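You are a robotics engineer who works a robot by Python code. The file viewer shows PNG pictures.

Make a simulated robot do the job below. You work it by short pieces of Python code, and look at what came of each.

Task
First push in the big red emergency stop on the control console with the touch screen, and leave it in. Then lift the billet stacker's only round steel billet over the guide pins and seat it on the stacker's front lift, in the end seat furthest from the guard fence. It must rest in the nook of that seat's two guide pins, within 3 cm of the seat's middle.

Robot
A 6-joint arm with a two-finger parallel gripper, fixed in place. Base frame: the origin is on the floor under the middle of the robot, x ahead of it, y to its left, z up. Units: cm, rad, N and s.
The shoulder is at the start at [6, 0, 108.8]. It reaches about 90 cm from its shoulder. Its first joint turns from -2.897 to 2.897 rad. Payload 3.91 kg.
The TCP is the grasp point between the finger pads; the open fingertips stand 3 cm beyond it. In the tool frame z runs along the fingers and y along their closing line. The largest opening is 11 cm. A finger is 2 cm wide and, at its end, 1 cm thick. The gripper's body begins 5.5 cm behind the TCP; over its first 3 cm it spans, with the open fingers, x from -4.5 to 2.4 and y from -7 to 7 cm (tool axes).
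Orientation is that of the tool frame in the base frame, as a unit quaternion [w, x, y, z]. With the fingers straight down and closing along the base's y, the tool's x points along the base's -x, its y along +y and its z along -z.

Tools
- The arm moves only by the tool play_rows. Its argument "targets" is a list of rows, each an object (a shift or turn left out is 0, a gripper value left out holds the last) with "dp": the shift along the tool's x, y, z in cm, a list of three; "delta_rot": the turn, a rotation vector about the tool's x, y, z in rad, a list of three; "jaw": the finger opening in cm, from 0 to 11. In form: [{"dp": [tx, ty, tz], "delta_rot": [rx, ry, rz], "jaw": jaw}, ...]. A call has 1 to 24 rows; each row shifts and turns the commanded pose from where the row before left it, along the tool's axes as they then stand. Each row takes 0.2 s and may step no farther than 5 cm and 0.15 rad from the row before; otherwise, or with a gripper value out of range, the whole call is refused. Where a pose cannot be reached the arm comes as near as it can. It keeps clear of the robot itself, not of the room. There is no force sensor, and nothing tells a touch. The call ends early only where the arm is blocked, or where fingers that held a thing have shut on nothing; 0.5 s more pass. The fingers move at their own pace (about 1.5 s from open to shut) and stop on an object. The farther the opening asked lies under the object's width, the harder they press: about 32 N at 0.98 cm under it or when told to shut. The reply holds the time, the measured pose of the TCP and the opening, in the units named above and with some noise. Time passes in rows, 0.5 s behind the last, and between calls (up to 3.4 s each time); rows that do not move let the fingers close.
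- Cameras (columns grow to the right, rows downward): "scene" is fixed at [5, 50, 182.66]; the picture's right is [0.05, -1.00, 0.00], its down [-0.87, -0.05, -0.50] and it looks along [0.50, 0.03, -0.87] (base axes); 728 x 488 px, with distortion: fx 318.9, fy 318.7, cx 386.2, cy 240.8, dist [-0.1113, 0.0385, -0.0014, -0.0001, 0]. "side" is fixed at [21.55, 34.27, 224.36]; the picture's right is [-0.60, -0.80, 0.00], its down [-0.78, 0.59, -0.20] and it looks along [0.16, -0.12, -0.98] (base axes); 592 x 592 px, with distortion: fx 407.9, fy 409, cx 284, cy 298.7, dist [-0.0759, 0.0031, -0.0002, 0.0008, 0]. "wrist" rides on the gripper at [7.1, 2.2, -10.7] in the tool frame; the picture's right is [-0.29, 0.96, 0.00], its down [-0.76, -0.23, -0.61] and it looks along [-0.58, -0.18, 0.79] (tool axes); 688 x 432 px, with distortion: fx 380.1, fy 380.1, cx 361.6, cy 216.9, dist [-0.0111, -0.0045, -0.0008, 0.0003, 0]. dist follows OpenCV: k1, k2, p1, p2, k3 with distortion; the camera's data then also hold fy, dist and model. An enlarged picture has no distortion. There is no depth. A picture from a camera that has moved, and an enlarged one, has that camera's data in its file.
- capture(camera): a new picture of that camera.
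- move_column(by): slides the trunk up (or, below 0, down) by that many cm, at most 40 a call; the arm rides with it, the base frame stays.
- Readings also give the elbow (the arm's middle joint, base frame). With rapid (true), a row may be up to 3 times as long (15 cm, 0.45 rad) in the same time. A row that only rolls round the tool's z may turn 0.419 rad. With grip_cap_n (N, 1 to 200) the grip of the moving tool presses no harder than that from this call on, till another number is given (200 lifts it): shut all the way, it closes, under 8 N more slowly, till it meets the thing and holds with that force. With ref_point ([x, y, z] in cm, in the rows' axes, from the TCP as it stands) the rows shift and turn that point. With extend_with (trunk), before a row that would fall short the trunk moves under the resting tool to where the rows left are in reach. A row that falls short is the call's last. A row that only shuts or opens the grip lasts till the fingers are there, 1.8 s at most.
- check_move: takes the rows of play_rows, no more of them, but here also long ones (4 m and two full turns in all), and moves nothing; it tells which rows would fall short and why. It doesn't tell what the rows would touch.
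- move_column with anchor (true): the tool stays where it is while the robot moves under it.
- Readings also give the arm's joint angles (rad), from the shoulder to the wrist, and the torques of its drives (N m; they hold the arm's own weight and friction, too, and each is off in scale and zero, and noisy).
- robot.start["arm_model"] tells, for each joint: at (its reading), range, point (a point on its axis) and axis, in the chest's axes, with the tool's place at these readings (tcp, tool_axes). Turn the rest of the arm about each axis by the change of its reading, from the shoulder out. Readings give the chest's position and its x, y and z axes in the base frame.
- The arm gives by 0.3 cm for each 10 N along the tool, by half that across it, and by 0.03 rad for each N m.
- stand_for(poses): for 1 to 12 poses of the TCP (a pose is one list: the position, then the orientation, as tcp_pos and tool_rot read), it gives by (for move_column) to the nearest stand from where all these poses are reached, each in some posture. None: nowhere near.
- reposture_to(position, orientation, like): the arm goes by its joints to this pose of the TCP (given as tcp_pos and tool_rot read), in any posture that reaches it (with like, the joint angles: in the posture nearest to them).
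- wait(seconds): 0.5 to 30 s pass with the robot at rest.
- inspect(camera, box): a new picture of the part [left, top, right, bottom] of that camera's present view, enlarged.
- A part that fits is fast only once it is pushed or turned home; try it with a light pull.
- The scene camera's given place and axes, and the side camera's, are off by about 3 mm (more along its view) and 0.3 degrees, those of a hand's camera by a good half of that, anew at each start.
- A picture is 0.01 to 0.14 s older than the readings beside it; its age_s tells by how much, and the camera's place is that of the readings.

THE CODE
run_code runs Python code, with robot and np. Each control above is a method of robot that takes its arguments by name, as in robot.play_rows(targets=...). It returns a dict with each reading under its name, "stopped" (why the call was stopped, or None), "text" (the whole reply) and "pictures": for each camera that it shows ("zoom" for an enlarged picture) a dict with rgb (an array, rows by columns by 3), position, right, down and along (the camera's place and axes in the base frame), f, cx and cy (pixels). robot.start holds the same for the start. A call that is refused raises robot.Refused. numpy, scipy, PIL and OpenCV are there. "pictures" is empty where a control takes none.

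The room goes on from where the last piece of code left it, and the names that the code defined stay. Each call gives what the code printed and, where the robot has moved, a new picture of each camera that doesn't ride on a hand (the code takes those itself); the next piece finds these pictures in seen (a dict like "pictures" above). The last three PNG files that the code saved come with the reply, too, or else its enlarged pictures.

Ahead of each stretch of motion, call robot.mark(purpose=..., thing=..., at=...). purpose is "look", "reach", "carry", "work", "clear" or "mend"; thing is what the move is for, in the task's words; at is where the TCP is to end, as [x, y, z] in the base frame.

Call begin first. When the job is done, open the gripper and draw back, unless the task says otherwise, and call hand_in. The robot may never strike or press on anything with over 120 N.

Request:
begin()

```text
The code runs in /workdir/runs/start0.
time: 0.0
tcp_pos: [37.17, 4.47, 130.8]
tool_rot: [0.0, 0.0, 1.0, 0.0]
opening: 10.98
joint angles: [-0.141, 0.037, 0.0, 1.264, 0.0, 1.841, 0.141]
joint torques: [0.88, -5.95, 0.58, -7.4, -0.03, 0.06, 0.12]
elbow: [4.4, -0.09, 145.34]
trunk travel left (down, up): [-52.8, 6.2]
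chest position: [0.02, 0.1, 108.69]
chest axes: [[1.0, 0.0, -0.0002], [0.0, 1.0, -0.0005], [0.0002, 0.0005, 1.0]]
at 0 s; pictures: scene, side
```

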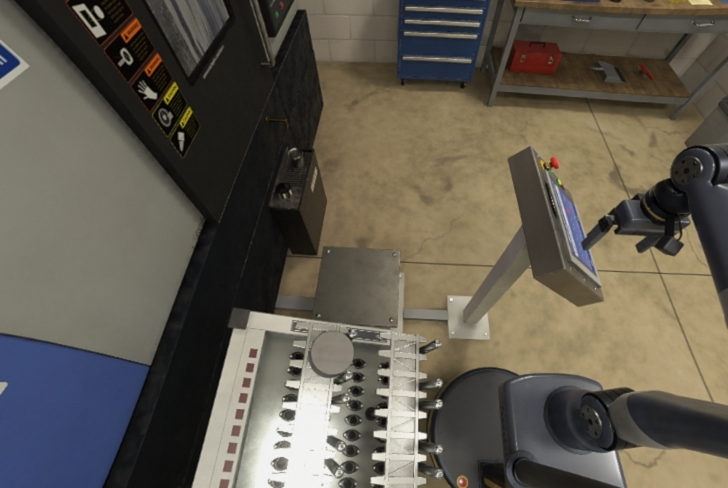

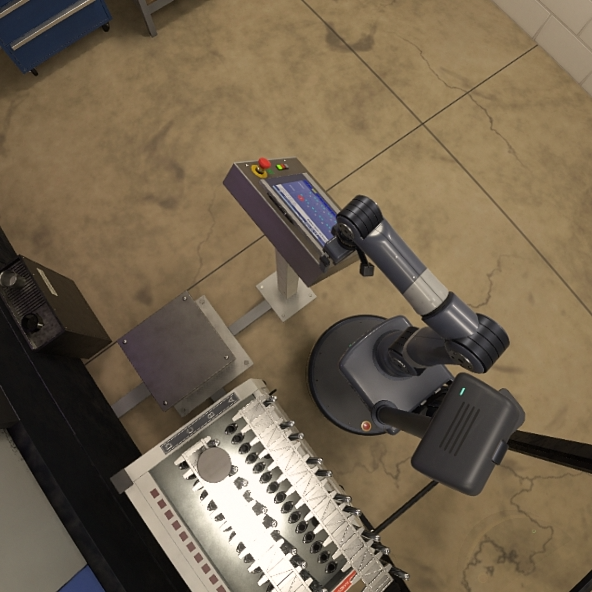

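```python
print(robot.start.keys())
for k,v in robot.start.items():
    if k not in('pictures',): print(k, v)
for c,p in robot.start['pictures'].items():
    print(c, {k:v for k,v in p.items() if k!='rgb'})
r=robot.inspect(camera='scene', box=[200,290,460,488])
r=robot.inspect(camera='side', box=[110,360,420,592])
r=robot.inspect(camera='side', box=[210,140,370,300])
```

```text
dict_keys(['stopped', 'text', 'time', 'tcp_pos', 'tool_rot', 'opening', 'joint angles', 'joint torques', 'elbow', 'trunk travel left (down, up)', 'chest position', 'chest axes', 'pictures', 'arm_model'])
stopped None
text time: 0.0
tcp_pos: [37.17, 4.47, 130.8]
tool_rot: [0.0, 0.0, 1.0, 0.0]
opening: 10.98
joint angles: [-0.141, 0.037, 0.0, 1.264, 0.0, 1.841, 0.141]
joint torques: [0.88, -5.95, 0.58, -7.4, -0.03, 0.06, 0.12]
elbow: [4.4, -0.09, 145.34]
trunk travel left (down, up): [-52.8, 6.2]
chest position: [0.02, 0.1, 108.69]
chest axes: [[1.0, 0.0, -0.0002], [0.0, 1.0, -0.0005], [0.0002, 0.0005, 1.0]]
time 0.0
tcp_pos [37.17, 4.47, 130.8]
tool_rot [0.0, 0.0, 1.0, 0.0]
opening 10.98
joint angles [-0.141, 0.037, 0.0, 1.264, 0.0, 1.841, 0.141]
joint torques [0.88, -5.95, 0.58, -7.4, -0.03, 0.06, 0.12]
elbow [4.4, -0.09, 145.34]
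trunk travel left (down, up) [-52.8, 6.2]
chest position [0.02, 0.1, 108.69]
chest axes [[1.0, 0.0, -0.0002], [0.0, 1.0, -0.0005], [0.0002, 0.0005, 1.0]]
arm_model {'at': [-0.14067, 0.037, 0.0, 1.26414, 0.0, 1.84062, 0.14067], 'range': [[-2.86234, 2.86234], [-1.46608, 2.05949], [0.0, 0.0], [0.03491, 2.6529], [-2.86234, 2.86234], [-2.00713, 2.00713], [-3.00197, 3.00197]], 'point': [[5.98, -0.05, -16.55], [5.98, -0.06, 0.02], [6.38, -0.01, 10.93], [4.34, -0.31, 36.5], [15.39, 1.26, 36.48], [37.19, 4.34, 42.57], [37.19, 4.35, 35.57]], 'axis': [[0.0002, 0.0005, -1.0], [-0.1403, 0.9901, 0.0005], [0.0, 0.0, 0.0], [-0.1403, 0.9901, 0.0005], [0.9543, 0.1351, 0.2667], [-0.1403, 0.9901, 0.0004], [0.0002, 0.0005, -1.0]], 'slides': [False, False, False, False, False, False, False], 'tcp': [37.2, 4.35, 22.07], 'tool_axes': [[-1.0, 0.0, -0.0002], [0.0, 1.0, 0.0005], [0.0002, 0.0005, -1.0]]}
scene {'position': array([  5.  ,  50.  , 182.66]), 'right': array([ 0.0528, -0.9986,  0.    ]), 'down': array([-0.8652, -0.0458, -0.4994]), 'along': array([ 0.4987,  0.0264, -0.8664]), 'f': 318.9, 'cx': 386.2, 'cy': 240.8, 'fy': 318.7, 'dist': array([-1.113e-01,  3.850e-02, -1.400e-03, -1.000e-04,  0.000e+00]), 'model': 'radial', 'age_s': 0.044}
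wrist {'position': array([ 30.11,   6.68, 141.46]), 'right': array([ 2.902e-01,  9.570e-01, -9.000e-04]), 'down': array([ 0.7601, -0.2298,  0.6079]), 'along': array([ 0.5816, -0.177 , -0.794 ]), 'f': 380.1, 'cx': 361.6, 'cy': 216.9, 'fy': 380.1, 'dist': array([-0.0111, -0.0045, -0.0008,  0.0003,  0.    ]), 'model': 'radial', 'age_s': 0.027}
side {'position': array([ 21.55,  34.27, 224.36]), 'right': array([-0.6031, -0.7977,  0.    ]), 'down': array([-0.7818,  0.5911, -0.1986]), 'along': array([ 0.1584, -0.1197, -0.9801]), 'f': 407.9, 'cx': 284.0, 'cy': 298.7, 'fy': 409.0, 'dist': array([-0.0759,  0.0031, -0.0002,  0.0008,  0.    ]), 'model': 'radial', 'age_s': 0.016}
at 0 s; pictures: 002_zoom.png, 003_zoom.png, 004_zoom.png
```

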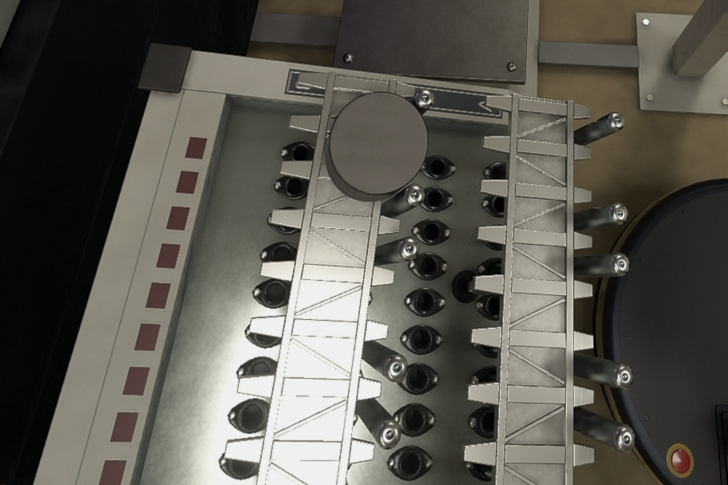

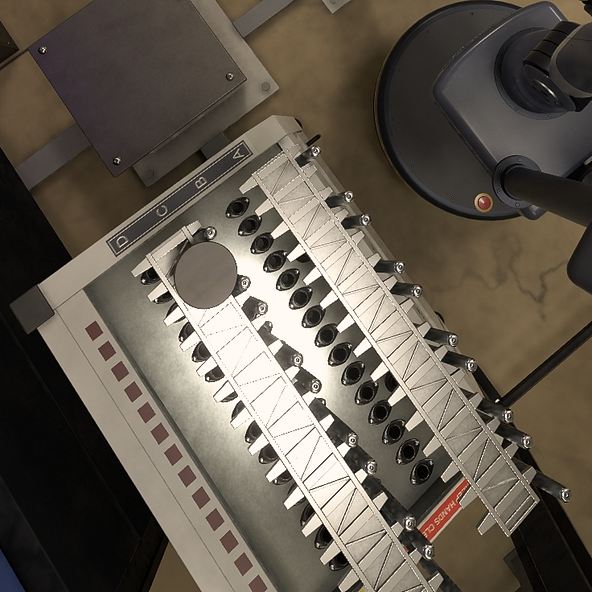

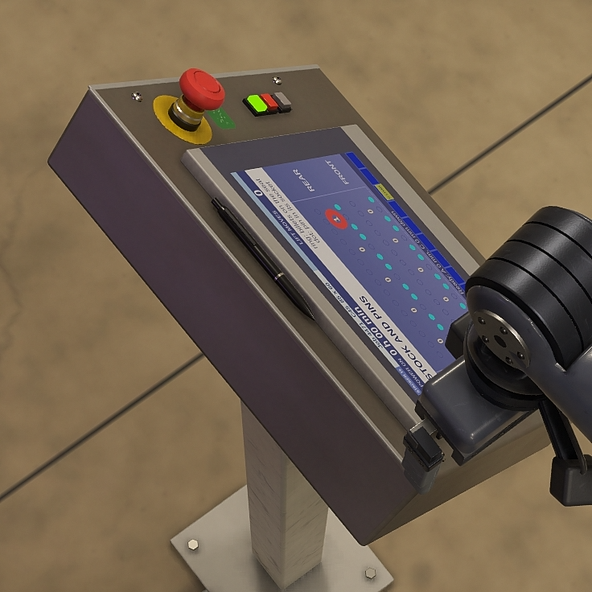

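```python
from PIL import Image
import cv2
def save(a,n): Image.fromarray(np.asarray(a).astype(np.uint8)).save(n)
save(robot.start['pictures']['wrist']['rgb'],'w0.png')
r=robot.inspect(camera='side', box=[265,170,345,250])
z=r['pictures']['zoom']; print({k:v for k,v in z.items() if k!='rgb'})
save(np.rot90(z['rgb'],-1),'screen.png')
r=robot.inspect(camera='side', box=[330,400,592,592])
save(r['pictures']['zoom']['rgb'],'fence.png')
```

```text
{'position': array([ 21.55,  34.27, 224.36]), 'right': array([-0.6031, -0.7977,  0.    ]), 'down': array([-0.7818,  0.5911, -0.1986]), 'along': array([ 0.1584, -0.1197, -0.9801]), 'f': 2984.5, 'cx': 140.9, 'cy': 947.8, 'age_s': 0.016}
at 0 s; pictures: w0.png, screen.png, fence.png
```

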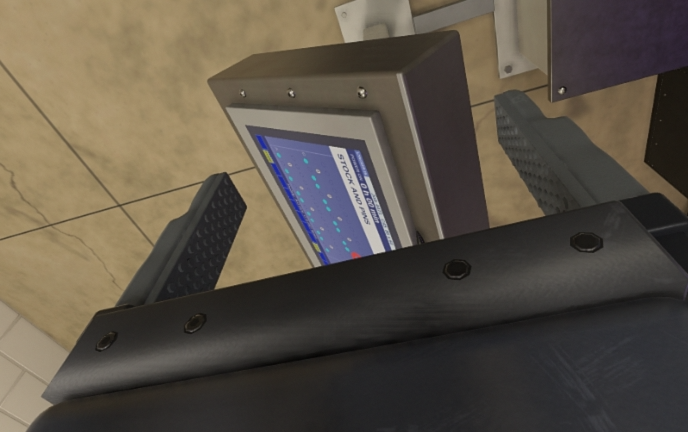

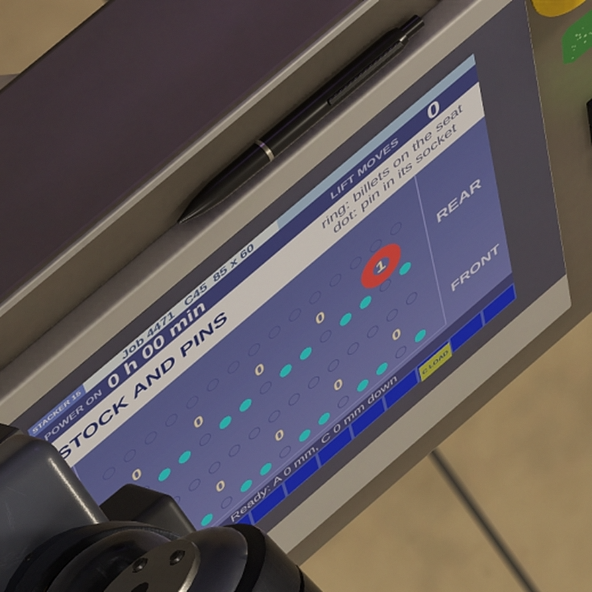

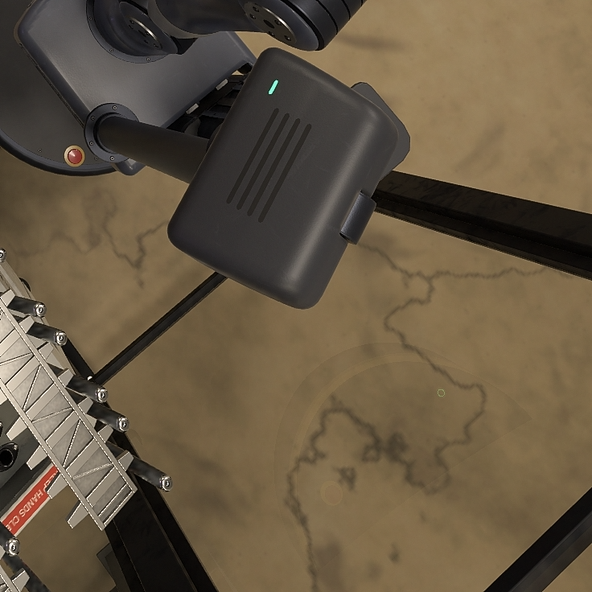

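```python
def zoom(cam, box, name=None):
    r=robot.inspect(camera=cam, box=box); z=r['pictures']['zoom']
    if name: save(z['rgb'],name)
    return z
def ray(p,u,v):
    fy=p.get('fy',p['f'])
    if 'dist' in p and p['dist'] is not None:
        K=np.array([[p['f'],0,p['cx']],[0,fy,p['cy']],[0,0,1.]])
        x,y=cv2.undistortPointsIter(np.array([[[u,v]]],float),K,np.array(p['dist'],float),None,None,(3,100,1e-10))[0,0]
    else: x,y=(u-p['cx'])/p['f'],(v-p['cy'])/fy
    d=x*np.array(p['right'])+y*np.array(p['down'])+np.array(p['along'])
    return np.array(p['position'],float), d/np.linalg.norm(d)
def proj(p,X):
    X=np.atleast_2d(X)-np.array(p['position'])
    R=np.array([p['right'],p['down'],p['along']]); c=X@R.T
    fy=p.get('fy',p['f'])
    K=np.array([[p['f'],0,p['cx']],[0,fy,p['cy']],[0,0,1.]])
    d=np.array(p['dist'],float) if 'dist' in p else np.zeros(5)
    return cv2.projectPoints(c.reshape(-1,1,3),np.zeros(3),np.zeros(3),K,d)[0].reshape(-1,2)
def tri(*obs):
    A=np.zeros((3,3));b=np.zeros(3);rs=[]
    for p,u,v in obs:
        o,d=ray(p,u,v);M=np.eye(3)-np.outer(d,d);A+=M;b+=M@o;rs.append((o,M))
    X=np.linalg.solve(A,b)
    return X,[round(float(np.linalg.norm(M@(X-o))),2) for o,M in rs]
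def onz(p,u,v,z):
    o,d=ray(p,u,v);return o+d*(z-o[2])/d[2]
np.set_printoptions(precision=3,suppress=True)
sA=zoom('scene',[500,135,590,195],'a.png')
dA=zoom('side',[230,140,300,210],'b.png')
zoom('side',[330,450,472,592],'c.png');
```

```text
at 0 s; pictures: a.png, b.png, c.png
```

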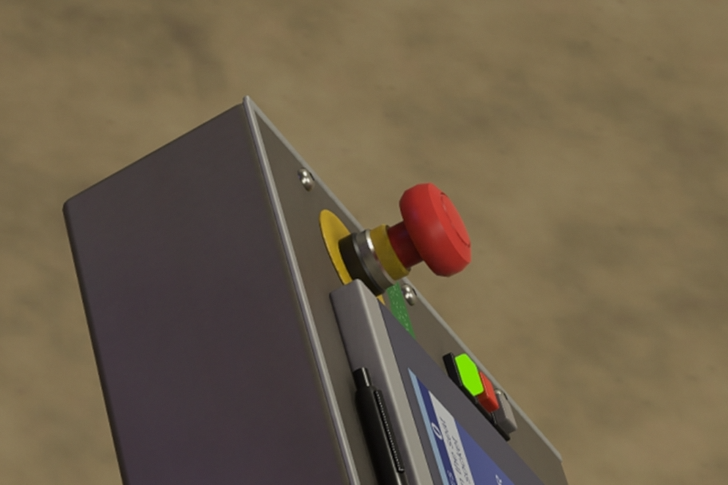

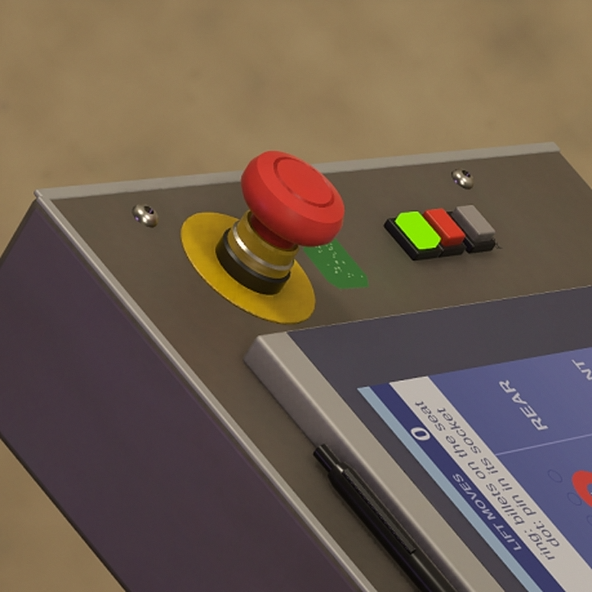

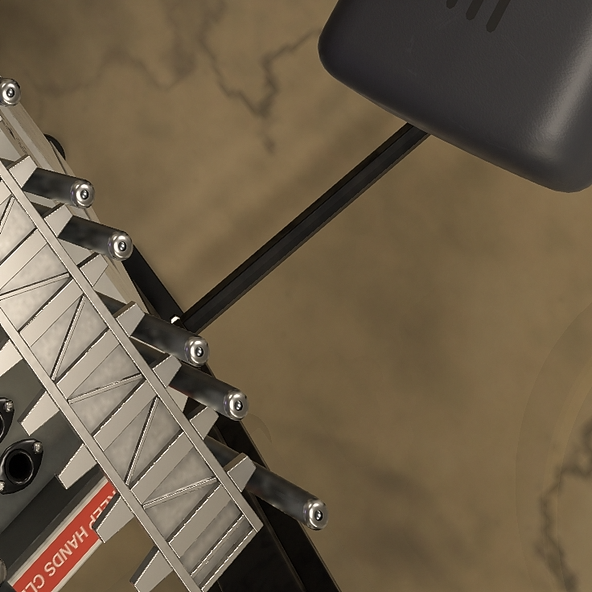

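```python
S0=robot.start['pictures']['scene'];D0=robot.start['pictures']['side'];W0=robot.start['pictures']['wrist']
for n,a,b in [('corner',(247,98),(38,192)),('screw1',(306,179),(145,214)),('screw2',(409,294),(462,178)),('green',(469,374),(418,230)),('cap',(456,220),(303,180)),('corner2',(561,457),(556,145)),('scr',(409,369),(358,388)),('pen',(360,370),(321,449)),('bezel',(357,280),(259,338))]:
    print(n,tri((sA,*a),(dA,*b)))
sB=zoom('scene',[280,305,460,425],'a.png')
dB=zoom('side',[175,425,255,505],'b.png')
dC=zoom('side',[225,375,315,465],'c.png')
```

```text
corner (array([ 82.388,   7.765, 112.734]), [0.41, 0.41])
screw1 (array([ 80.836,   4.412, 109.846]), [0.4, 0.4])
screw2 (array([ 79.424,  -5.583, 103.274]), [3.37, 3.37])
green (array([ 78.376,  -6.246, 100.83 ]), [0.44, 0.44])
cap (array([ 78.039,  -0.888, 110.584]), [0.38, 0.38])
corner2 (array([ 83.031, -17.145,  89.831]), [0.45, 0.45])
scr (array([ 70.532,   2.233, 109.732]), [0.39, 0.39])
pen (array([ 68.706,   5.288, 111.538]), [0.46, 0.46])
bezel (array([ 73.522,   4.46 , 111.518]), [0.43, 0.43])
at 0 s; pictures: a.png, b.png, c.png
```

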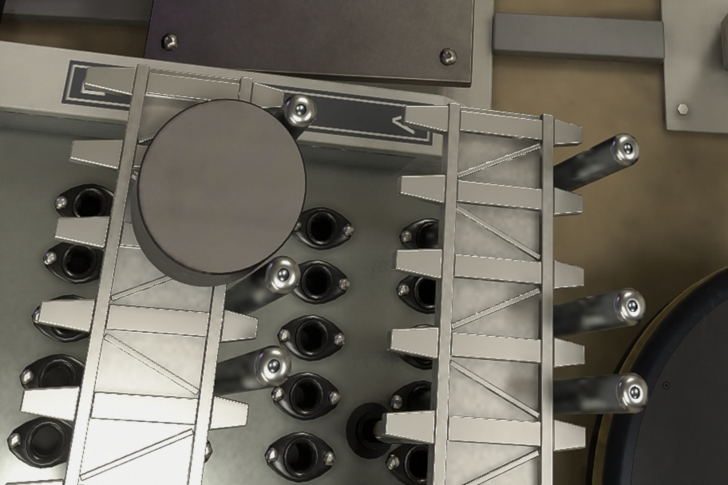

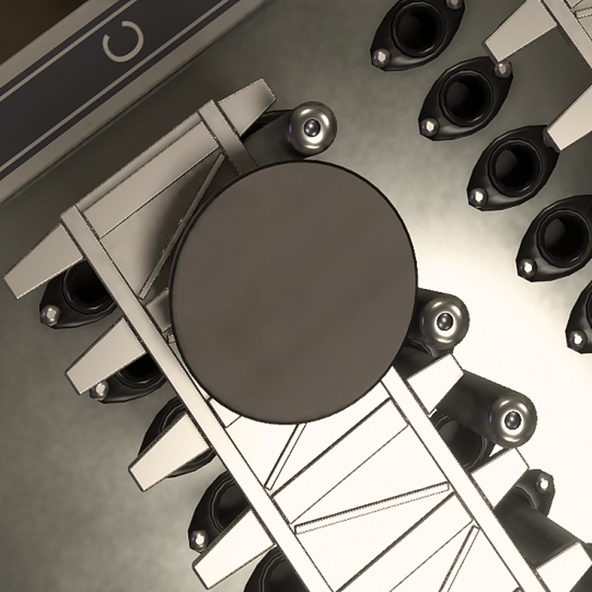

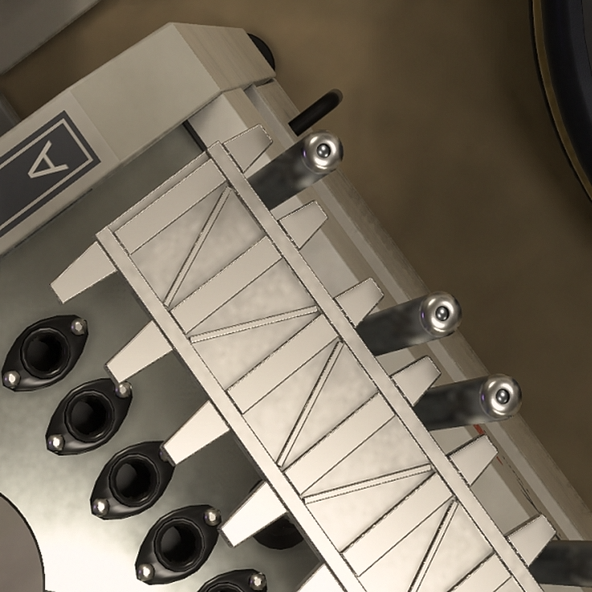

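```python
obs={
'rp1':[(sB,300,109),(dB,312,128)],
'rp2':[(sB,283,275),(dB,444,321)],
'rp3':[(sB,273,366),(dB,513,420)],
'fp1':[(sB,627,149),(dC,323,151)],
'fp2':[(sB,631,306),(dC,441,314)],
'fp3':[(sB,635,393),(dC,502,396)],
'bil':[(sB,222,186),(dB,294,292)],
'fA':[(sB,553,115),(dC,219,141)],
'fB':[(sB,448,103),(dC,96,234)],
'fT2':[(sB,582,213),(dC,327,218)],
'fT3':[(sB,584,286),(dC,383,295)],
'fU2':[(sB,401,176),(dC,107,366)],
'fU3':[(sB,396,251),(dC,163,445)],
'rA':[(sB,137,66),(dB,62,214)],
'rB':[(sB,252,78),(dB,211,100)],
'rU':[(sB,72,141),(dB,66,374)],
}
P={}
for n,o in obs.items():
    P[n],e=tri(*o);print(n,P[n],e)
```

```text
rp1 [ 19.796  57.121 119.28 ] [0.41, 0.41]
rp2 [ 11.834  57.203 118.776] [0.38, 0.38]
rp3 [  7.808  57.224 118.634] [0.41, 0.41]
fp1 [ 19.85   39.378 113.475] [0.38, 0.38]
fp2 [ 11.811  39.392 113.204] [0.37, 0.37]
fp3 [  7.758  39.324 113.019] [0.34, 0.34]
bil [ 15.743  60.626 119.577] [0.37, 0.37]
fA [ 22.796  42.99  108.139] [0.42, 0.42]
fB [ 22.827  49.372 109.597] [0.48, 0.48]
fT2 [ 17.382  41.209 107.065] [0.38, 0.38]
fT3 [ 13.369  41.173 107.125] [0.36, 0.36]
fU2 [ 18.241  51.913 110.852] [0.44, 0.44]
fU3 [ 14.293  51.977 110.186] [0.43, 0.43]
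rA [ 22.67   66.919 115.401] [0.47, 0.47]
rB [ 22.716  60.701 113.8  ] [0.41, 0.41]
rU [ 18.131  69.328 116.901] [0.43, 0.43]
at 0 s; pictures: none, as the robot has not moved
```

```python
sD=zoom('scene',[500,190,680,310],'a.png')
dD=zoom('side',[280,200,390,310],'b.png')
wD=zoom('wrist',[190,0,590,270],'c.png')
print(wD['rgb'].shape)
```

```text
(433, 688, 3)
at 0 s; pictures: a.png, b.png, c.png
```

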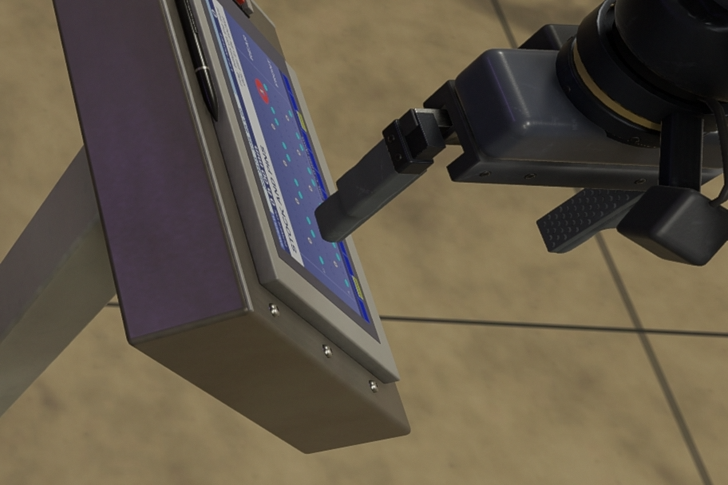

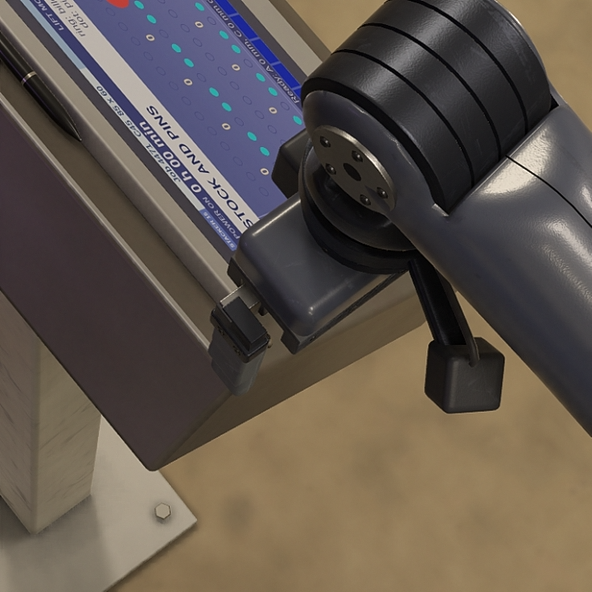

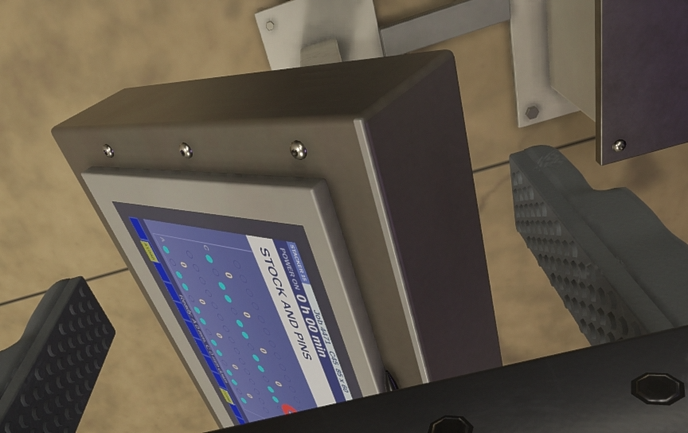

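```python
sE=zoom('scene',[310,230,500,350],'a.png')
dE=zoom('side',[110,240,330,460],'b.png')
```

```text
at 0 s; pictures: a.png, b.png
```

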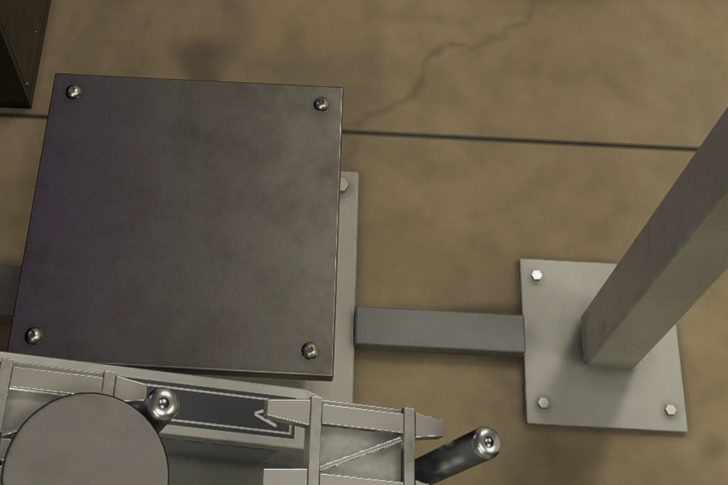

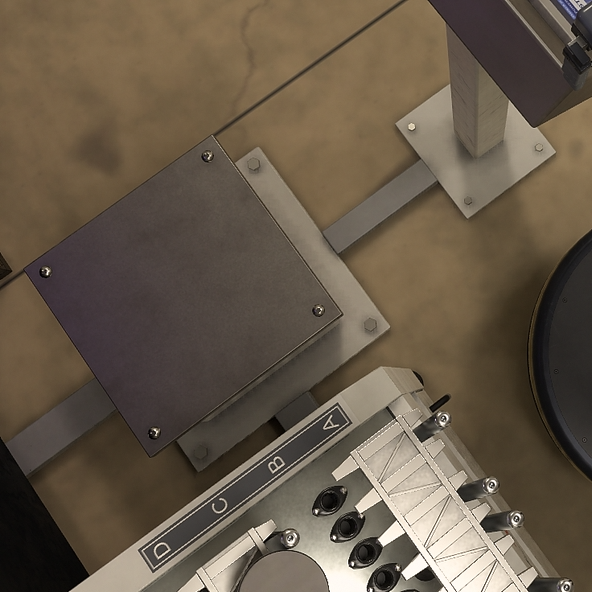

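```python
from scipy.spatial.transform import Rotation as Ro, Slerp
from scipy.optimize import least_squares
dF=zoom('side',[330,450,472,592])
for p in (sA,sB,sD,sE,S0): p['cam']='scene'
for p in (dA,dB,dC,dD,dE,dF,D0): p['cam']='side'
for p in (wD,W0): p['cam']='wrist'
obs.update({
'corner':[(sA,247,98),(dA,38,192)],'screw1':[(sA,306,179),(dA,145,214)],'green':[(sA,469,374),(dA,418,230)],'cap':[(sA,456,220),(dA,303,180)],
'corner2':[(sA,561,457),(dA,556,145)],'scr':[(sA,409,369),(dA,358,388)],
'cs1':[(sD,274,310),(wD,298,150)],'cs2':[(sD,326.5,351),(wD,186,150.5)],'cs3':[(sD,373.5,386),(wD,108.5,150.5)],
'ccorner':[(sD,250,308),(wD,361,121)],'cback':[(sD,129,343),(dD,152,470),(wD,453,51)],
'pentip':[(sD,216,121),(dD,81,141)],
'dotC':[(sD,320.5,261),(wD,208.5,258)],
't1':[(sE,73,92),(dE,45,272)],'t2':[(sE,321,104),(dE,208,156)],'t3':[(sE,310,351),(dE,319,311)],'t4':[(sE,33,336),(dE,154,433)],
'b1':[(sE,537,275),(dE,412,127)],'b2':[(sE,543.5,402),(dE,468,201)],'b3':[(sE,671,409.5),(dE,539,147),(wD,270,25)],
'b4':[(sE,358,172),(dE,259,147),(wD,519,127)],
})
obs['t2'].append((wD,619,146))
del obs['dotC']
CAMS=['scene','side','wrist']
def corr(p,c):
    i=CAMS.index(p['cam']);t=c[6*i:6*i+3];w=c[6*i+3:6*i+6]
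    R=np.array([p['right'],p['down'],p['along']]).T
    R2=R@Ro.from_rotvec(w).as_matrix()
    q=dict(p);q['position']=np.array(p['position'])+R@t;q['right'],q['down'],q['along']=R2.T
    return q
def pj(p,X):
    c=np.array([p['right'],p['down'],p['along']])@(X-p['position'])
    return c[:2]/c[2]
def norm_xy(p,u,v):
    o,d=ray(p,u,v);c=np.linalg.solve(np.array([p['right'],p['down'],p['along']]).T,d);return c[:2]/c[2]
level=[['rp1','rp2','rp3'],['fp1','fp2','fp3'],['t1','t2','t3','t4'],['b1','b2','b3'],['corner','ccorner'],['screw1','cs1']]
def BA(obs,extra=None):
    names=list(obs);X0=np.array([tri(*obs[n])[0] for n in names])
    O=[(i,p,norm_xy(p,u,v)) for i,n in enumerate(names) for p,u,v in obs[n]]
    pics={id(p):p for _,p,_ in O}
    sig=np.array([.25,.25,.45,.004,.004,.004]*2+[.15,.15,.25,.0025,.0025,.0025])
    def res(x):
        c=x[:18];X=x[18:].reshape(-1,3);cp={k:corr(p,c) for k,p in pics.items()}
        r=[c/sig]
        for i,p,xy in O: r.append((pj(cp[id(p)],X[i])-xy)/(0.0005 if p['cam']!='wrist' else 0.0015))
        D=dict(zip(names,X))
        for g in level:
            z=np.array([D[n][2] for n in g]);r.append((z-z.mean())/0.05)
        r.append([(D['b1'][2]-1.5)/0.6])
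        if extra: r.append(extra(D,c))
        return np.concatenate(r)
    s=least_squares(res,np.r_[np.zeros(18),X0.ravel()],loss='soft_l1',f_scale=1.5,x_scale='jac')
    return s.x[:18],dict(zip(names,s.x[18:].reshape(-1,3))),s
C,P,s=BA(obs)
print(C.reshape(3,6),s.cost,len(s.fun))
for n in P: print(n,P[n])
```

```text
[[ 0.158  0.14   0.029 -0.001  0.004 -0.001]
 [-0.054  0.047 -0.124 -0.    -0.002  0.001]
 [ 0.038  0.039  0.001  0.     0.     0.   ]] 12.302062234964765 188
rp1 [ 19.784  57.099 119.189]
rp2 [ 11.793  57.098 119.182]
rp3 [  7.809  57.112 119.186]
fp1 [ 19.709  39.386 114.357]
fp2 [ 11.763  39.425 114.365]
fp3 [  7.768  39.364 114.368]
bil [ 15.721  60.604 119.448]
fA [ 22.677  42.95  108.785]
fB [ 22.764  49.324 109.955]
fT2 [ 17.271  41.188 108.038]
fT3 [ 13.288  41.158 108.321]
fU2 [ 18.184  51.843 111.282]
fU3 [ 14.245  51.886 110.841]
rA [ 22.768  67.1   114.635]
rB [ 22.726  60.698 113.545]
rU [ 18.201  69.586 115.954]
corner [ 82.154   7.732 112.965]
screw1 [ 80.632   4.362 110.046]
green [ 78.004  -6.15  101.301]
cap [ 77.736  -0.865 110.916]
corner2 [ 82.525 -16.934  90.521]
scr [ 70.234   2.276 110.1  ]
cs1 [ 40.693   3.51  110.035]
cs2 [ 41.009  -4.118 102.926]
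cs3 [ 41.195 -11.586  96.24 ]
ccorner [ 39.28    6.968 112.977]
cback [ 39.094  12.452 106.849]
pentip [ 55.303   5.056 111.677]
t1 [80.186 83.18  37.927]
t2 [80.112 49.015 37.929]
t3 [45.988 49.088 37.933]
t4 [46.11  83.222 37.929]
b1 [70.441 13.472  1.396]
b2 [50.504 13.549  1.397]
b3 [50.489 -5.508  1.393]
b4 [86.717 42.152  1.319]
at 0 s; pictures: 018_zoom.png
```

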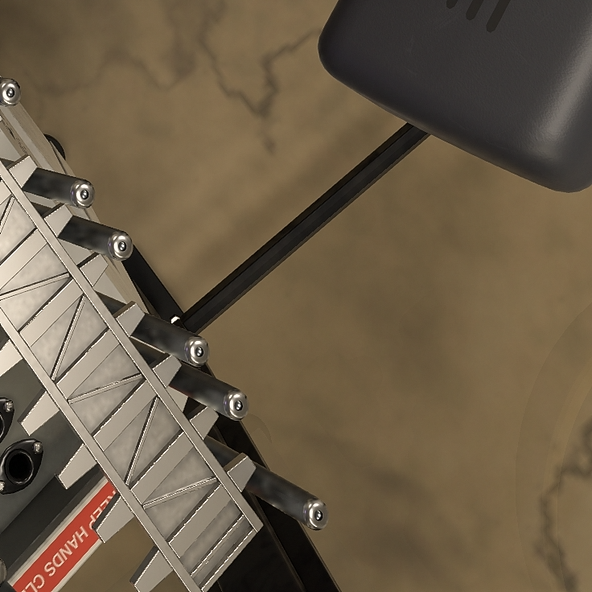

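```python
AM=robot.start['arm_model'];q0=np.array(AM['at']);CH=np.array(robot.start['chest position'])
def fk(q):
    p=np.array(AM['tcp']);R=np.array(AM['tool_axes']).T
    for j in range(6,-1,-1):
        a=np.array(AM['axis'][j])
        if np.linalg.norm(a)<.5: continue
        M=Ro.from_rotvec(a/np.linalg.norm(a)*(q[j]-q0[j])).as_matrix();o=np.array(AM['point'][j])
        p=o+M@(p-o);R=M@R
    return p+CH,R
def ik(p,R,qi):
    idx=[0,1,3,4,5,6];rg=np.array(AM['range'])[idx]
    def full(x):
        q=np.zeros(7);q[idx]=x;return q
    def f(x):
        a,b=fk(full(x));return np.r_[a-p,30*Ro.from_matrix(b@R.T).as_rotvec()]
    s=least_squares(f,np.clip(np.array(qi)[idx],rg[:,0]+1e-4,rg[:,1]-1e-4),bounds=(rg[:,0],rg[:,1]))
    return full(s.x),np.linalg.norm(s.fun)
def unit(v): v=np.array(v,float);return v/np.linalg.norm(v)
def q2R(q): return Ro.from_quat([q[1],q[2],q[3],q[0]]).as_matrix()
def R2q(R): q=Ro.from_matrix(R).as_quat();return [q[3],q[0],q[1],q[2]]
nC=unit([0.012,-0.674,0.739]);xC=unit([1,0.018,0]);xC=unit(xC-nC*(xC@nC))
cap=P['cap'].copy()
def Rpress(lean):
    a=np.radians(lean);z=-nC*np.cos(a)+xC*np.sin(a);x=-xC*np.cos(a)-nC*np.sin(a);return np.array([x,np.cross(z,x),z]).T
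for lean in (10,15,20,25,30):
    R=Rpress(lean)
    for d in (4,-1.5):
        p=cap+nC*d-R@np.array([0.7,0,3]);print(lean,d,p,*ik(p,R,q0))
th=np.radians(15);nS=np.array([0,-np.sin(th),np.cos(th)]);sS=np.array([0,np.cos(th),np.sin(th)]);ex=np.array([1.,0,0])
Rg=np.array([-ex,sS,-nS]).T
for off in (0,-18.35):
    for h in (-2,8):
        p=P['bil']+nS*h+sS*off;print(off,h,p,*ik(p,Rg,[-1.4,0.3,0,1.2,0,1.5,1.4]))
```

```text
10 4 [ 77.989  -5.63  116.143] [ 0.278  1.247  0.     0.035  0.783  1.731 -0.015] 4.0579933082373625
10 -1.5 [ 77.923  -1.924 112.08 ] [ 0.225  1.298  0.     0.035  0.769  1.691 -0.015] 2.3380014718468263
15 4 [ 77.721  -5.637 116.146] [ 0.281  1.245  0.     0.035  0.784  1.678 -0.015] 2.3899687948086155
15 -1.5 [ 77.655  -1.931 112.082] [ 0.228  1.296  0.     0.035  0.77   1.638 -0.015] 0.6589824745318703
20 4 [ 77.452  -5.628 116.13 ] [ 0.283  1.243  0.     0.035  0.786  1.625 -0.015] 0.7088143790380144
20 -1.5 [ 77.386  -1.922 112.067] [ 0.229  1.187  0.     0.259  0.776  1.481 -0.096] 8.486758511318728e-11
25 4 [ 77.187  -5.603 116.098] [ 0.284  1.138  0.     0.252  0.792  1.473 -0.095] 1.1403944922623313e-10
25 -1.5 [ 77.121  -1.897 112.035] [ 0.229  1.082  0.     0.479  0.802  1.314 -0.181] 3.4689874817318317e-14
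30 4 [ 76.926  -5.563 116.049] [ 0.284  1.032  0.     0.473  0.82   1.306 -0.182] 5.5038638076600076e-14
30 -1.5 [ 76.86   -1.857 111.985] [ 0.227  1.007  0.     0.642  0.843  1.168 -0.254] 3.1177408328854925e-14
0 -2 [ 15.721  61.122 117.516] [-1.398  0.76   0.     0.718  0.045  1.407  1.397] 4.190627528185903e-14
0 8 [ 15.721  58.534 127.175] [-1.39   0.712  0.     0.508  0.047  1.664  1.4  ] 2.0517138731270662e-10
-18.35 -2 [ 15.721  43.397 112.767] [-1.321  0.295  0.     1.546  0.074  1.048  1.292] 2.4352258720805136e-14
-18.35 8 [ 15.721  40.809 122.426] [-1.303  0.17   0.     1.398  0.071  1.323  1.295] 1.4890538306194529e-12
at 0 s; pictures: none, as the robot has not moved
```

```python
cmd={'p':np.array(robot.start['tcp_pos'],float),'R':q2R(robot.start['tool_rot'])}
def rows_for(poses,jaws=None):
    p,R=cmd['p'],cmd['R'];rows=[]
    for i,(p2,R2) in enumerate(poses):
        row={'dp':[float(v) for v in R.T@(p2-p)],'delta_rot':[float(v) for v in Ro.from_matrix(R.T@R2).as_rotvec()]}
        if jaws is not None and jaws[i] is not None: row['jaw']=float(jaws[i])
        rows.append(row);p,R=p2,R2
    return rows
def play(poses,jaws=None,**kw):
    rows=rows_for(poses,jaws)
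    r=robot.play_rows(targets=rows,**kw)
    cmd['p'],cmd['R']=poses[-1][0].copy(),poses[-1][1].copy()
    print(r['text']);print('stopped',r['stopped'],'cmd',cmd['p'],'err',np.array(r['tcp_pos'])-cmd['p'],'rot err',Ro.from_matrix(q2R(r['tool_rot'])@cmd['R'].T).as_rotvec())
    return r
def ease(n,a=0.25):
    t=np.linspace(0,1,2001);v=np.minimum(1,np.minimum(t,1-t)/a);s=np.cumsum(v);s/=s[-1]
    return np.interp(np.arange(1,n+1)/n,t,s)
def bez(ctrl,S):
    from scipy.special import comb
    ctrl=np.array(ctrl,float);m=len(ctrl)-1;t=np.linspace(0,1,1001)[:,None]
    B=sum(comb(m,i)*t**i*(1-t)**(m-i)*ctrl[i] for i in range(m+1))
    L=np.r_[0,np.cumsum(np.linalg.norm(np.diff(B,axis=0),axis=1))]
    return np.array([np.interp(S*L[-1],L,B[:,k]) for k in range(3)]).T
def slerp(Ra,Rb,S): return Slerp([0,1],Ro.from_matrix([Ra,Rb]))(np.clip(S,0,1)).as_matrix()
Rp=Rpress(27);tipo=np.array([0.7,0,3])
pre=cap+nC*3-Rp@tipo
S=ease(13);pts=bez([cmd['p'],pre+nC*6-xC*8,pre],S);poses=list(zip(pts,slerp(cmd['R'],Rp,S)))
rows=rows_for(poses,[0]*13)
print(max(np.linalg.norm(r['dp']) for r in rows),max(np.linalg.norm(r['delta_rot']) for r in rows))
ck=robot.check_move(targets=rows);print(ck['text'])
q=q0;ok=True
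for p,R in poses:
    q,e=ik(p,R,q);print(p,q,round(e,2),round((p+R@tipo-P['corner'])@nC,1));ok&=e<0.01
if ok:
    robot.mark(purpose='reach',thing='big red emergency stop',at=[float(v) for v in pre])
    r=play(poses,[0]*13)
    W1=robot.capture(camera='wrist')['pictures']['wrist'];W1['cam']='wrist';save(W1['rgb'],'a.png');print(proj(W1,cap))
    s1=zoom('scene',[520,135,610,195],'b.png');d1=zoom('side',[230,125,310,205],'c.png')
```

```text
4.569109627665051 0.08899107269519874
every row is in reach
[ 37.791   4.207 130.586] [-0.124  0.046  0.     1.261  0.01   1.827  0.129] 0.0 12.6
[ 39.648   3.43  129.943] [-0.074  0.078  0.     1.25   0.044  1.782  0.094] 0.0 12.6
[ 42.749   2.164 128.862] [-0.001  0.136  0.     1.226  0.104  1.715  0.042] 0.0 12.6
[ 46.753   0.594 127.452] [ 0.078  0.219  0.     1.185  0.184  1.638 -0.018] 0.0 12.5
[ 50.817  -0.909 126.001] [ 0.142  0.311  0.     1.131  0.267  1.573 -0.07 ] 0.0 12.4
[ 54.904  -2.31  124.516] [ 0.193  0.412  0.     1.062  0.353  1.52  -0.113] 0.0 12.1
[ 59.019  -3.58  122.99 ] [ 0.232  0.519  0.     0.979  0.44   1.478 -0.149] 0.0 11.8
[ 63.165  -4.67  121.409] [ 0.262  0.634  0.     0.878  0.527  1.446 -0.174] 0.0 11.4
[ 67.343  -5.497 119.756] [ 0.281  0.757  0.     0.758  0.613  1.423 -0.186] 0.0 10.8
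[ 71.497  -5.896 118.016] [ 0.289  0.888  0.     0.616  0.696  1.406 -0.183] 0.0 9.8
[ 74.682  -5.689 116.567] [ 0.286  0.996  0.     0.491  0.757  1.392 -0.168] 0.0 8.6
[ 76.502  -5.179 115.651] [ 0.278  1.059  0.     0.417  0.792  1.379 -0.154] 0.0 7.6
[ 77.07   -4.915 115.342] [ 0.274  1.078  0.     0.395  0.803  1.373 -0.15 ] 0.0 7.2
time: 3.9
tcp_pos: [77.25, -4.85, 115.45]
tool_rot: [0.215, 0.077, 0.907, 0.352]
opening: 0.01
joint angles: [0.274, 1.07, 0.0, 0.407, 0.803, 1.368, -0.152]
joint torques: [0.89, -23.52, 0.55, -7.43, 0.77, -0.26, 0.1]
elbow: [35.5, -8.37, 128.9]
joints allow a turn about the tool's z of: [3.142, -2.793]
trunk travel left (down, up): [-52.8, 6.2]
chest position: [0.16, -0.05, 108.68]
chest axes: [[1.0, 0.0, -0.0013], [0.0, 1.0, -0.0001], [0.0013, 0.0001, 1.0]]
stopped None cmd [ 77.07   -4.915 115.342] err [0.18  0.065 0.108] rot err [-0.002 -0.    -0.002]
[[346.048  84.829]]
at 4 s; pictures: scene, side, a.png, b.png, c.png
```

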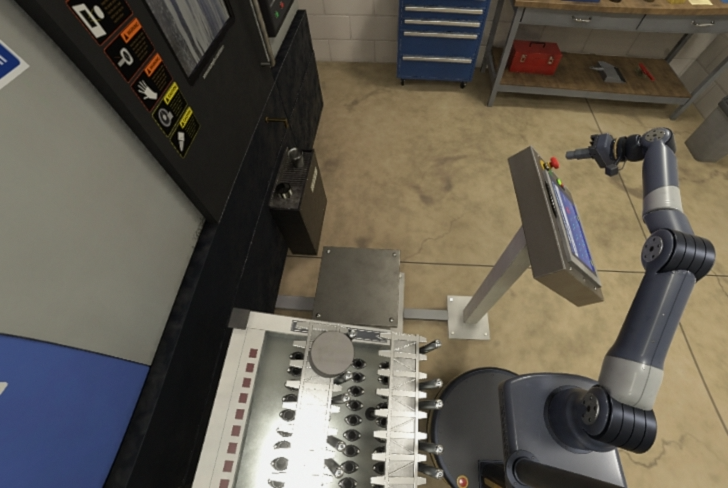

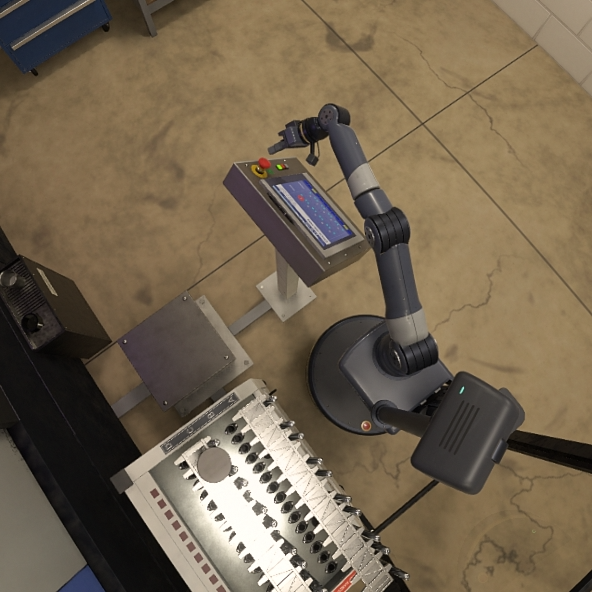

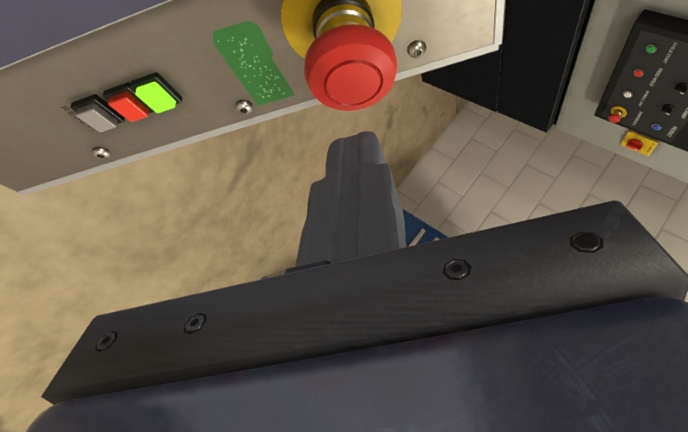

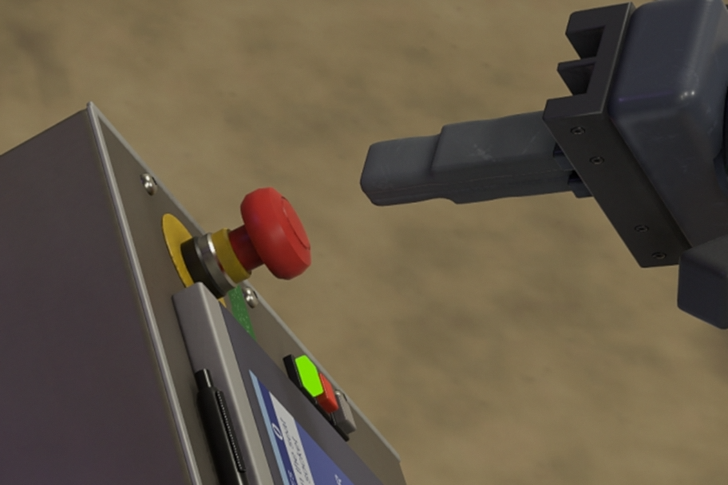

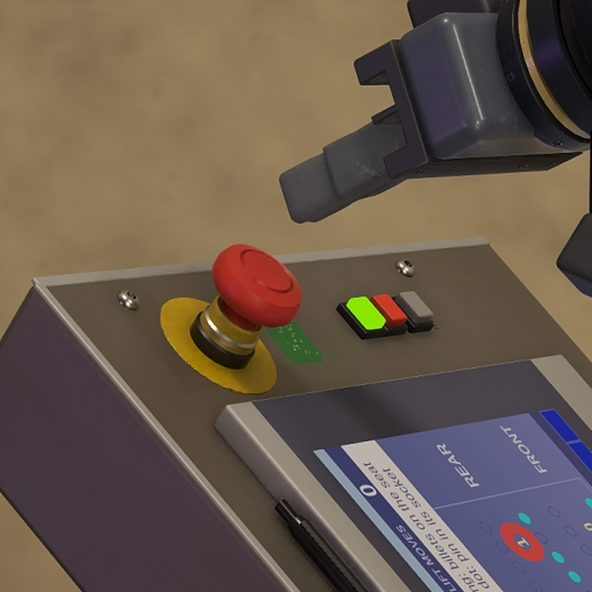

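```python
s1['cam']='scene';d1['cam']='side'
obs['cap'].append((W1,353,82));obs['screw1'].append((W1,417,48.5));obs['green'].append((W1,156,97));obs['corner'].append((W1,500,49))
obs['screwM']=[(sA,409,294),(W1,244,106.5)];obs['screwL']=[(dA,462,178),(W1,101,152.5)]
for n,a,b in [('g1',(577,130),(586,242)),('g2',(597,160),(457,269)),('g3',(641,228),(195,323)),('g4',(658,255),(106,341))]:
    obs[n]=[(s1,*a),(W1,*b)]
C,P,s=BA(obs)
print(C.reshape(3,6),s.cost,len(s.fun))
for n in P: print(n,P[n])
Rm=q2R(r['tool_rot']);pm=np.array(r['tcp_pos'])
for n in ('g1','g2','g3','g4','cap'): print(n,Rm.T@(P[n]-pm))
yC=np.cross(nC,xC)
d=pm+Rm@tipo-P['cap'];print(d@xC,d@yC,d@nC)
```

```text
[[ 0.236  0.062 -0.244 -0.001  0.004 -0.001]
 [ 0.025  0.096 -0.374  0.001 -0.002  0.001]
 [ 0.008  0.151 -0.192 -0.    -0.     0.   ]] 19.620514725228304 220
rp1 [ 19.72   56.982 119.541]
rp2 [ 11.738  56.977 119.534]
rp3 [  7.759  56.99  119.538]
fp1 [ 19.655  39.288 114.724]
fp2 [ 11.718  39.324 114.731]
fp3 [  7.728  39.261 114.735]
bil [ 15.66   60.481 119.799]
fA [ 22.621  42.846 109.153]
fB [ 22.704  49.212 110.319]
fT2 [ 17.222  41.082 108.404]
fT3 [ 13.244  41.05  108.684]
fU2 [ 18.128  51.727 111.64 ]
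fU3 [ 14.194  51.768 111.195]
rA [ 22.699  66.97  114.987]
rB [ 22.66   60.575 113.901]
rU [ 18.135  69.451 116.3  ]
corner [ 82.116   7.674 113.41 ]
screw1 [ 80.473   4.355 110.49 ]
green [ 77.961  -6.214 101.673]
cap [ 77.519  -0.831 111.391]
corner2 [ 82.468 -16.985  90.921]
scr [ 70.152   2.23  110.492]
cs1 [ 40.602   3.488 110.477]
cs2 [ 40.905  -4.093 103.439]
cs3 [ 41.08  -11.512  96.819]
ccorner [ 39.194   6.931 113.408]
cback [ 39.035  12.38  107.224]
pentip [ 55.229   5.006 112.068]
t1 [80.152 83.05  38.209]
t2 [80.1   48.887 38.21 ]
t3 [45.974 48.947 38.214]
t4 [46.077 83.074 38.21 ]
b1 [70.495 13.301  1.585]
b2 [50.545 13.37   1.587]
b3 [50.533 -5.693  1.584]
b4 [86.741 42.005  1.563]
screwM [ 80.805  -3.256 103.594]
screwL [ 81.005 -10.724  96.747]
g1 [ 72.192  -4.86  121.876]
g2 [ 72.172  -6.402 120.492]
g3 [ 72.263 -10.125 117.094]
g4 [ 72.364 -11.707 115.625]
g1 [ 2.366  4.373 -6.493]
g2 [ 2.4    2.302 -6.524]
g3 [ 2.376 -2.74  -6.5  ]
g4 [ 2.318 -4.899 -6.445]
cap [2.295 0.241 5.233]
0.40278214355740743 -0.23678119155252247 2.7146087406272685
at 4 s; pictures: none, as the robot has not moved
```

```python
Rm1,pm1=Rm.copy(),pm.copy()
def extra(D,c):
    g=np.array([Rm1.T@(D[n]-pm1) for n in ('g1','g2','g3','g4')])
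    return np.r_[g[:,1].mean()/0.06,(g[:,0].mean()-2.4)/0.1]
C,P,s=BA(obs,extra)
print(C.reshape(3,6),s.cost,P['cap'],P['bil'])
cap=P['cap'].copy()
d=pm+Rm@tipo-cap;print(d@xC,d@yC,d@nC)
touch=cap-Rp@tipo
robot.mark(purpose='work',thing='big red emergency stop',at=[float(v) for v in touch-nC*1.1])
p0=cmd['p'].copy();a=touch+nC*0.8
poses=[((p0+a)/2,Rp),(a,Rp)]+[(touch+nC*h,Rp) for h in (0.2,-0.25,-0.6,-0.9,-1.1)]
r=play(poses)
d=np.array(r['tcp_pos'])+q2R(r['tool_rot'])@tipo-cap;print(d@xC,d@yC,d@nC)
W2=robot.capture(camera='wrist')['pictures']['wrist'];W2['cam']='wrist';save(W2['rgb'],'a.png')
s2=zoom('scene',[520,135,610,195],'b.png');d2=zoom('side',[230,125,370,265],'c.png')
```

```text
[[ 0.143  0.047 -0.284 -0.     0.004 -0.001]
 [-0.001  0.175 -0.427  0.001 -0.003  0.002]
 [ 0.149  0.107 -0.19  -0.001 -0.     0.001]] 20.844541062905517 [ 77.517  -0.732 111.496] [ 15.697  60.588 119.856]
0.40291357376993014 -0.3809662833281447 2.702956387362915
time: 5.5
tcp_pos: [76.75, -2.4, 113.3]
tool_rot: [0.219, 0.077, 0.906, 0.353]
opening: 0.01
joint angles: [0.236, 1.028, 0.0, 0.553, 0.817, 1.262, -0.204]
joint torques: [-3.28, -16.84, 0.36, -3.4, 0.13, 0.88, 0.06]
elbow: [34.72, -6.75, 130.34]
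joints allow a turn about the tool's z of: [3.142, -2.793]
trunk travel left (down, up): [-52.8, 6.2]
chest position: [0.1, 0.09, 108.81]
chest axes: [[1.0, -0.0003, -0.0007], [0.0003, 1.0, 0.0004], [0.0007, -0.0004, 1.0]]
stopped None cmd [ 76.802  -2.019 112.893] err [-0.052 -0.381  0.407] rot err [-0.    -0.008 -0.005]
-0.03082344351878879 -0.005633478726657139 -0.5366343966971245
at 6 s; pictures: scene, side, a.png, b.png, c.png
```

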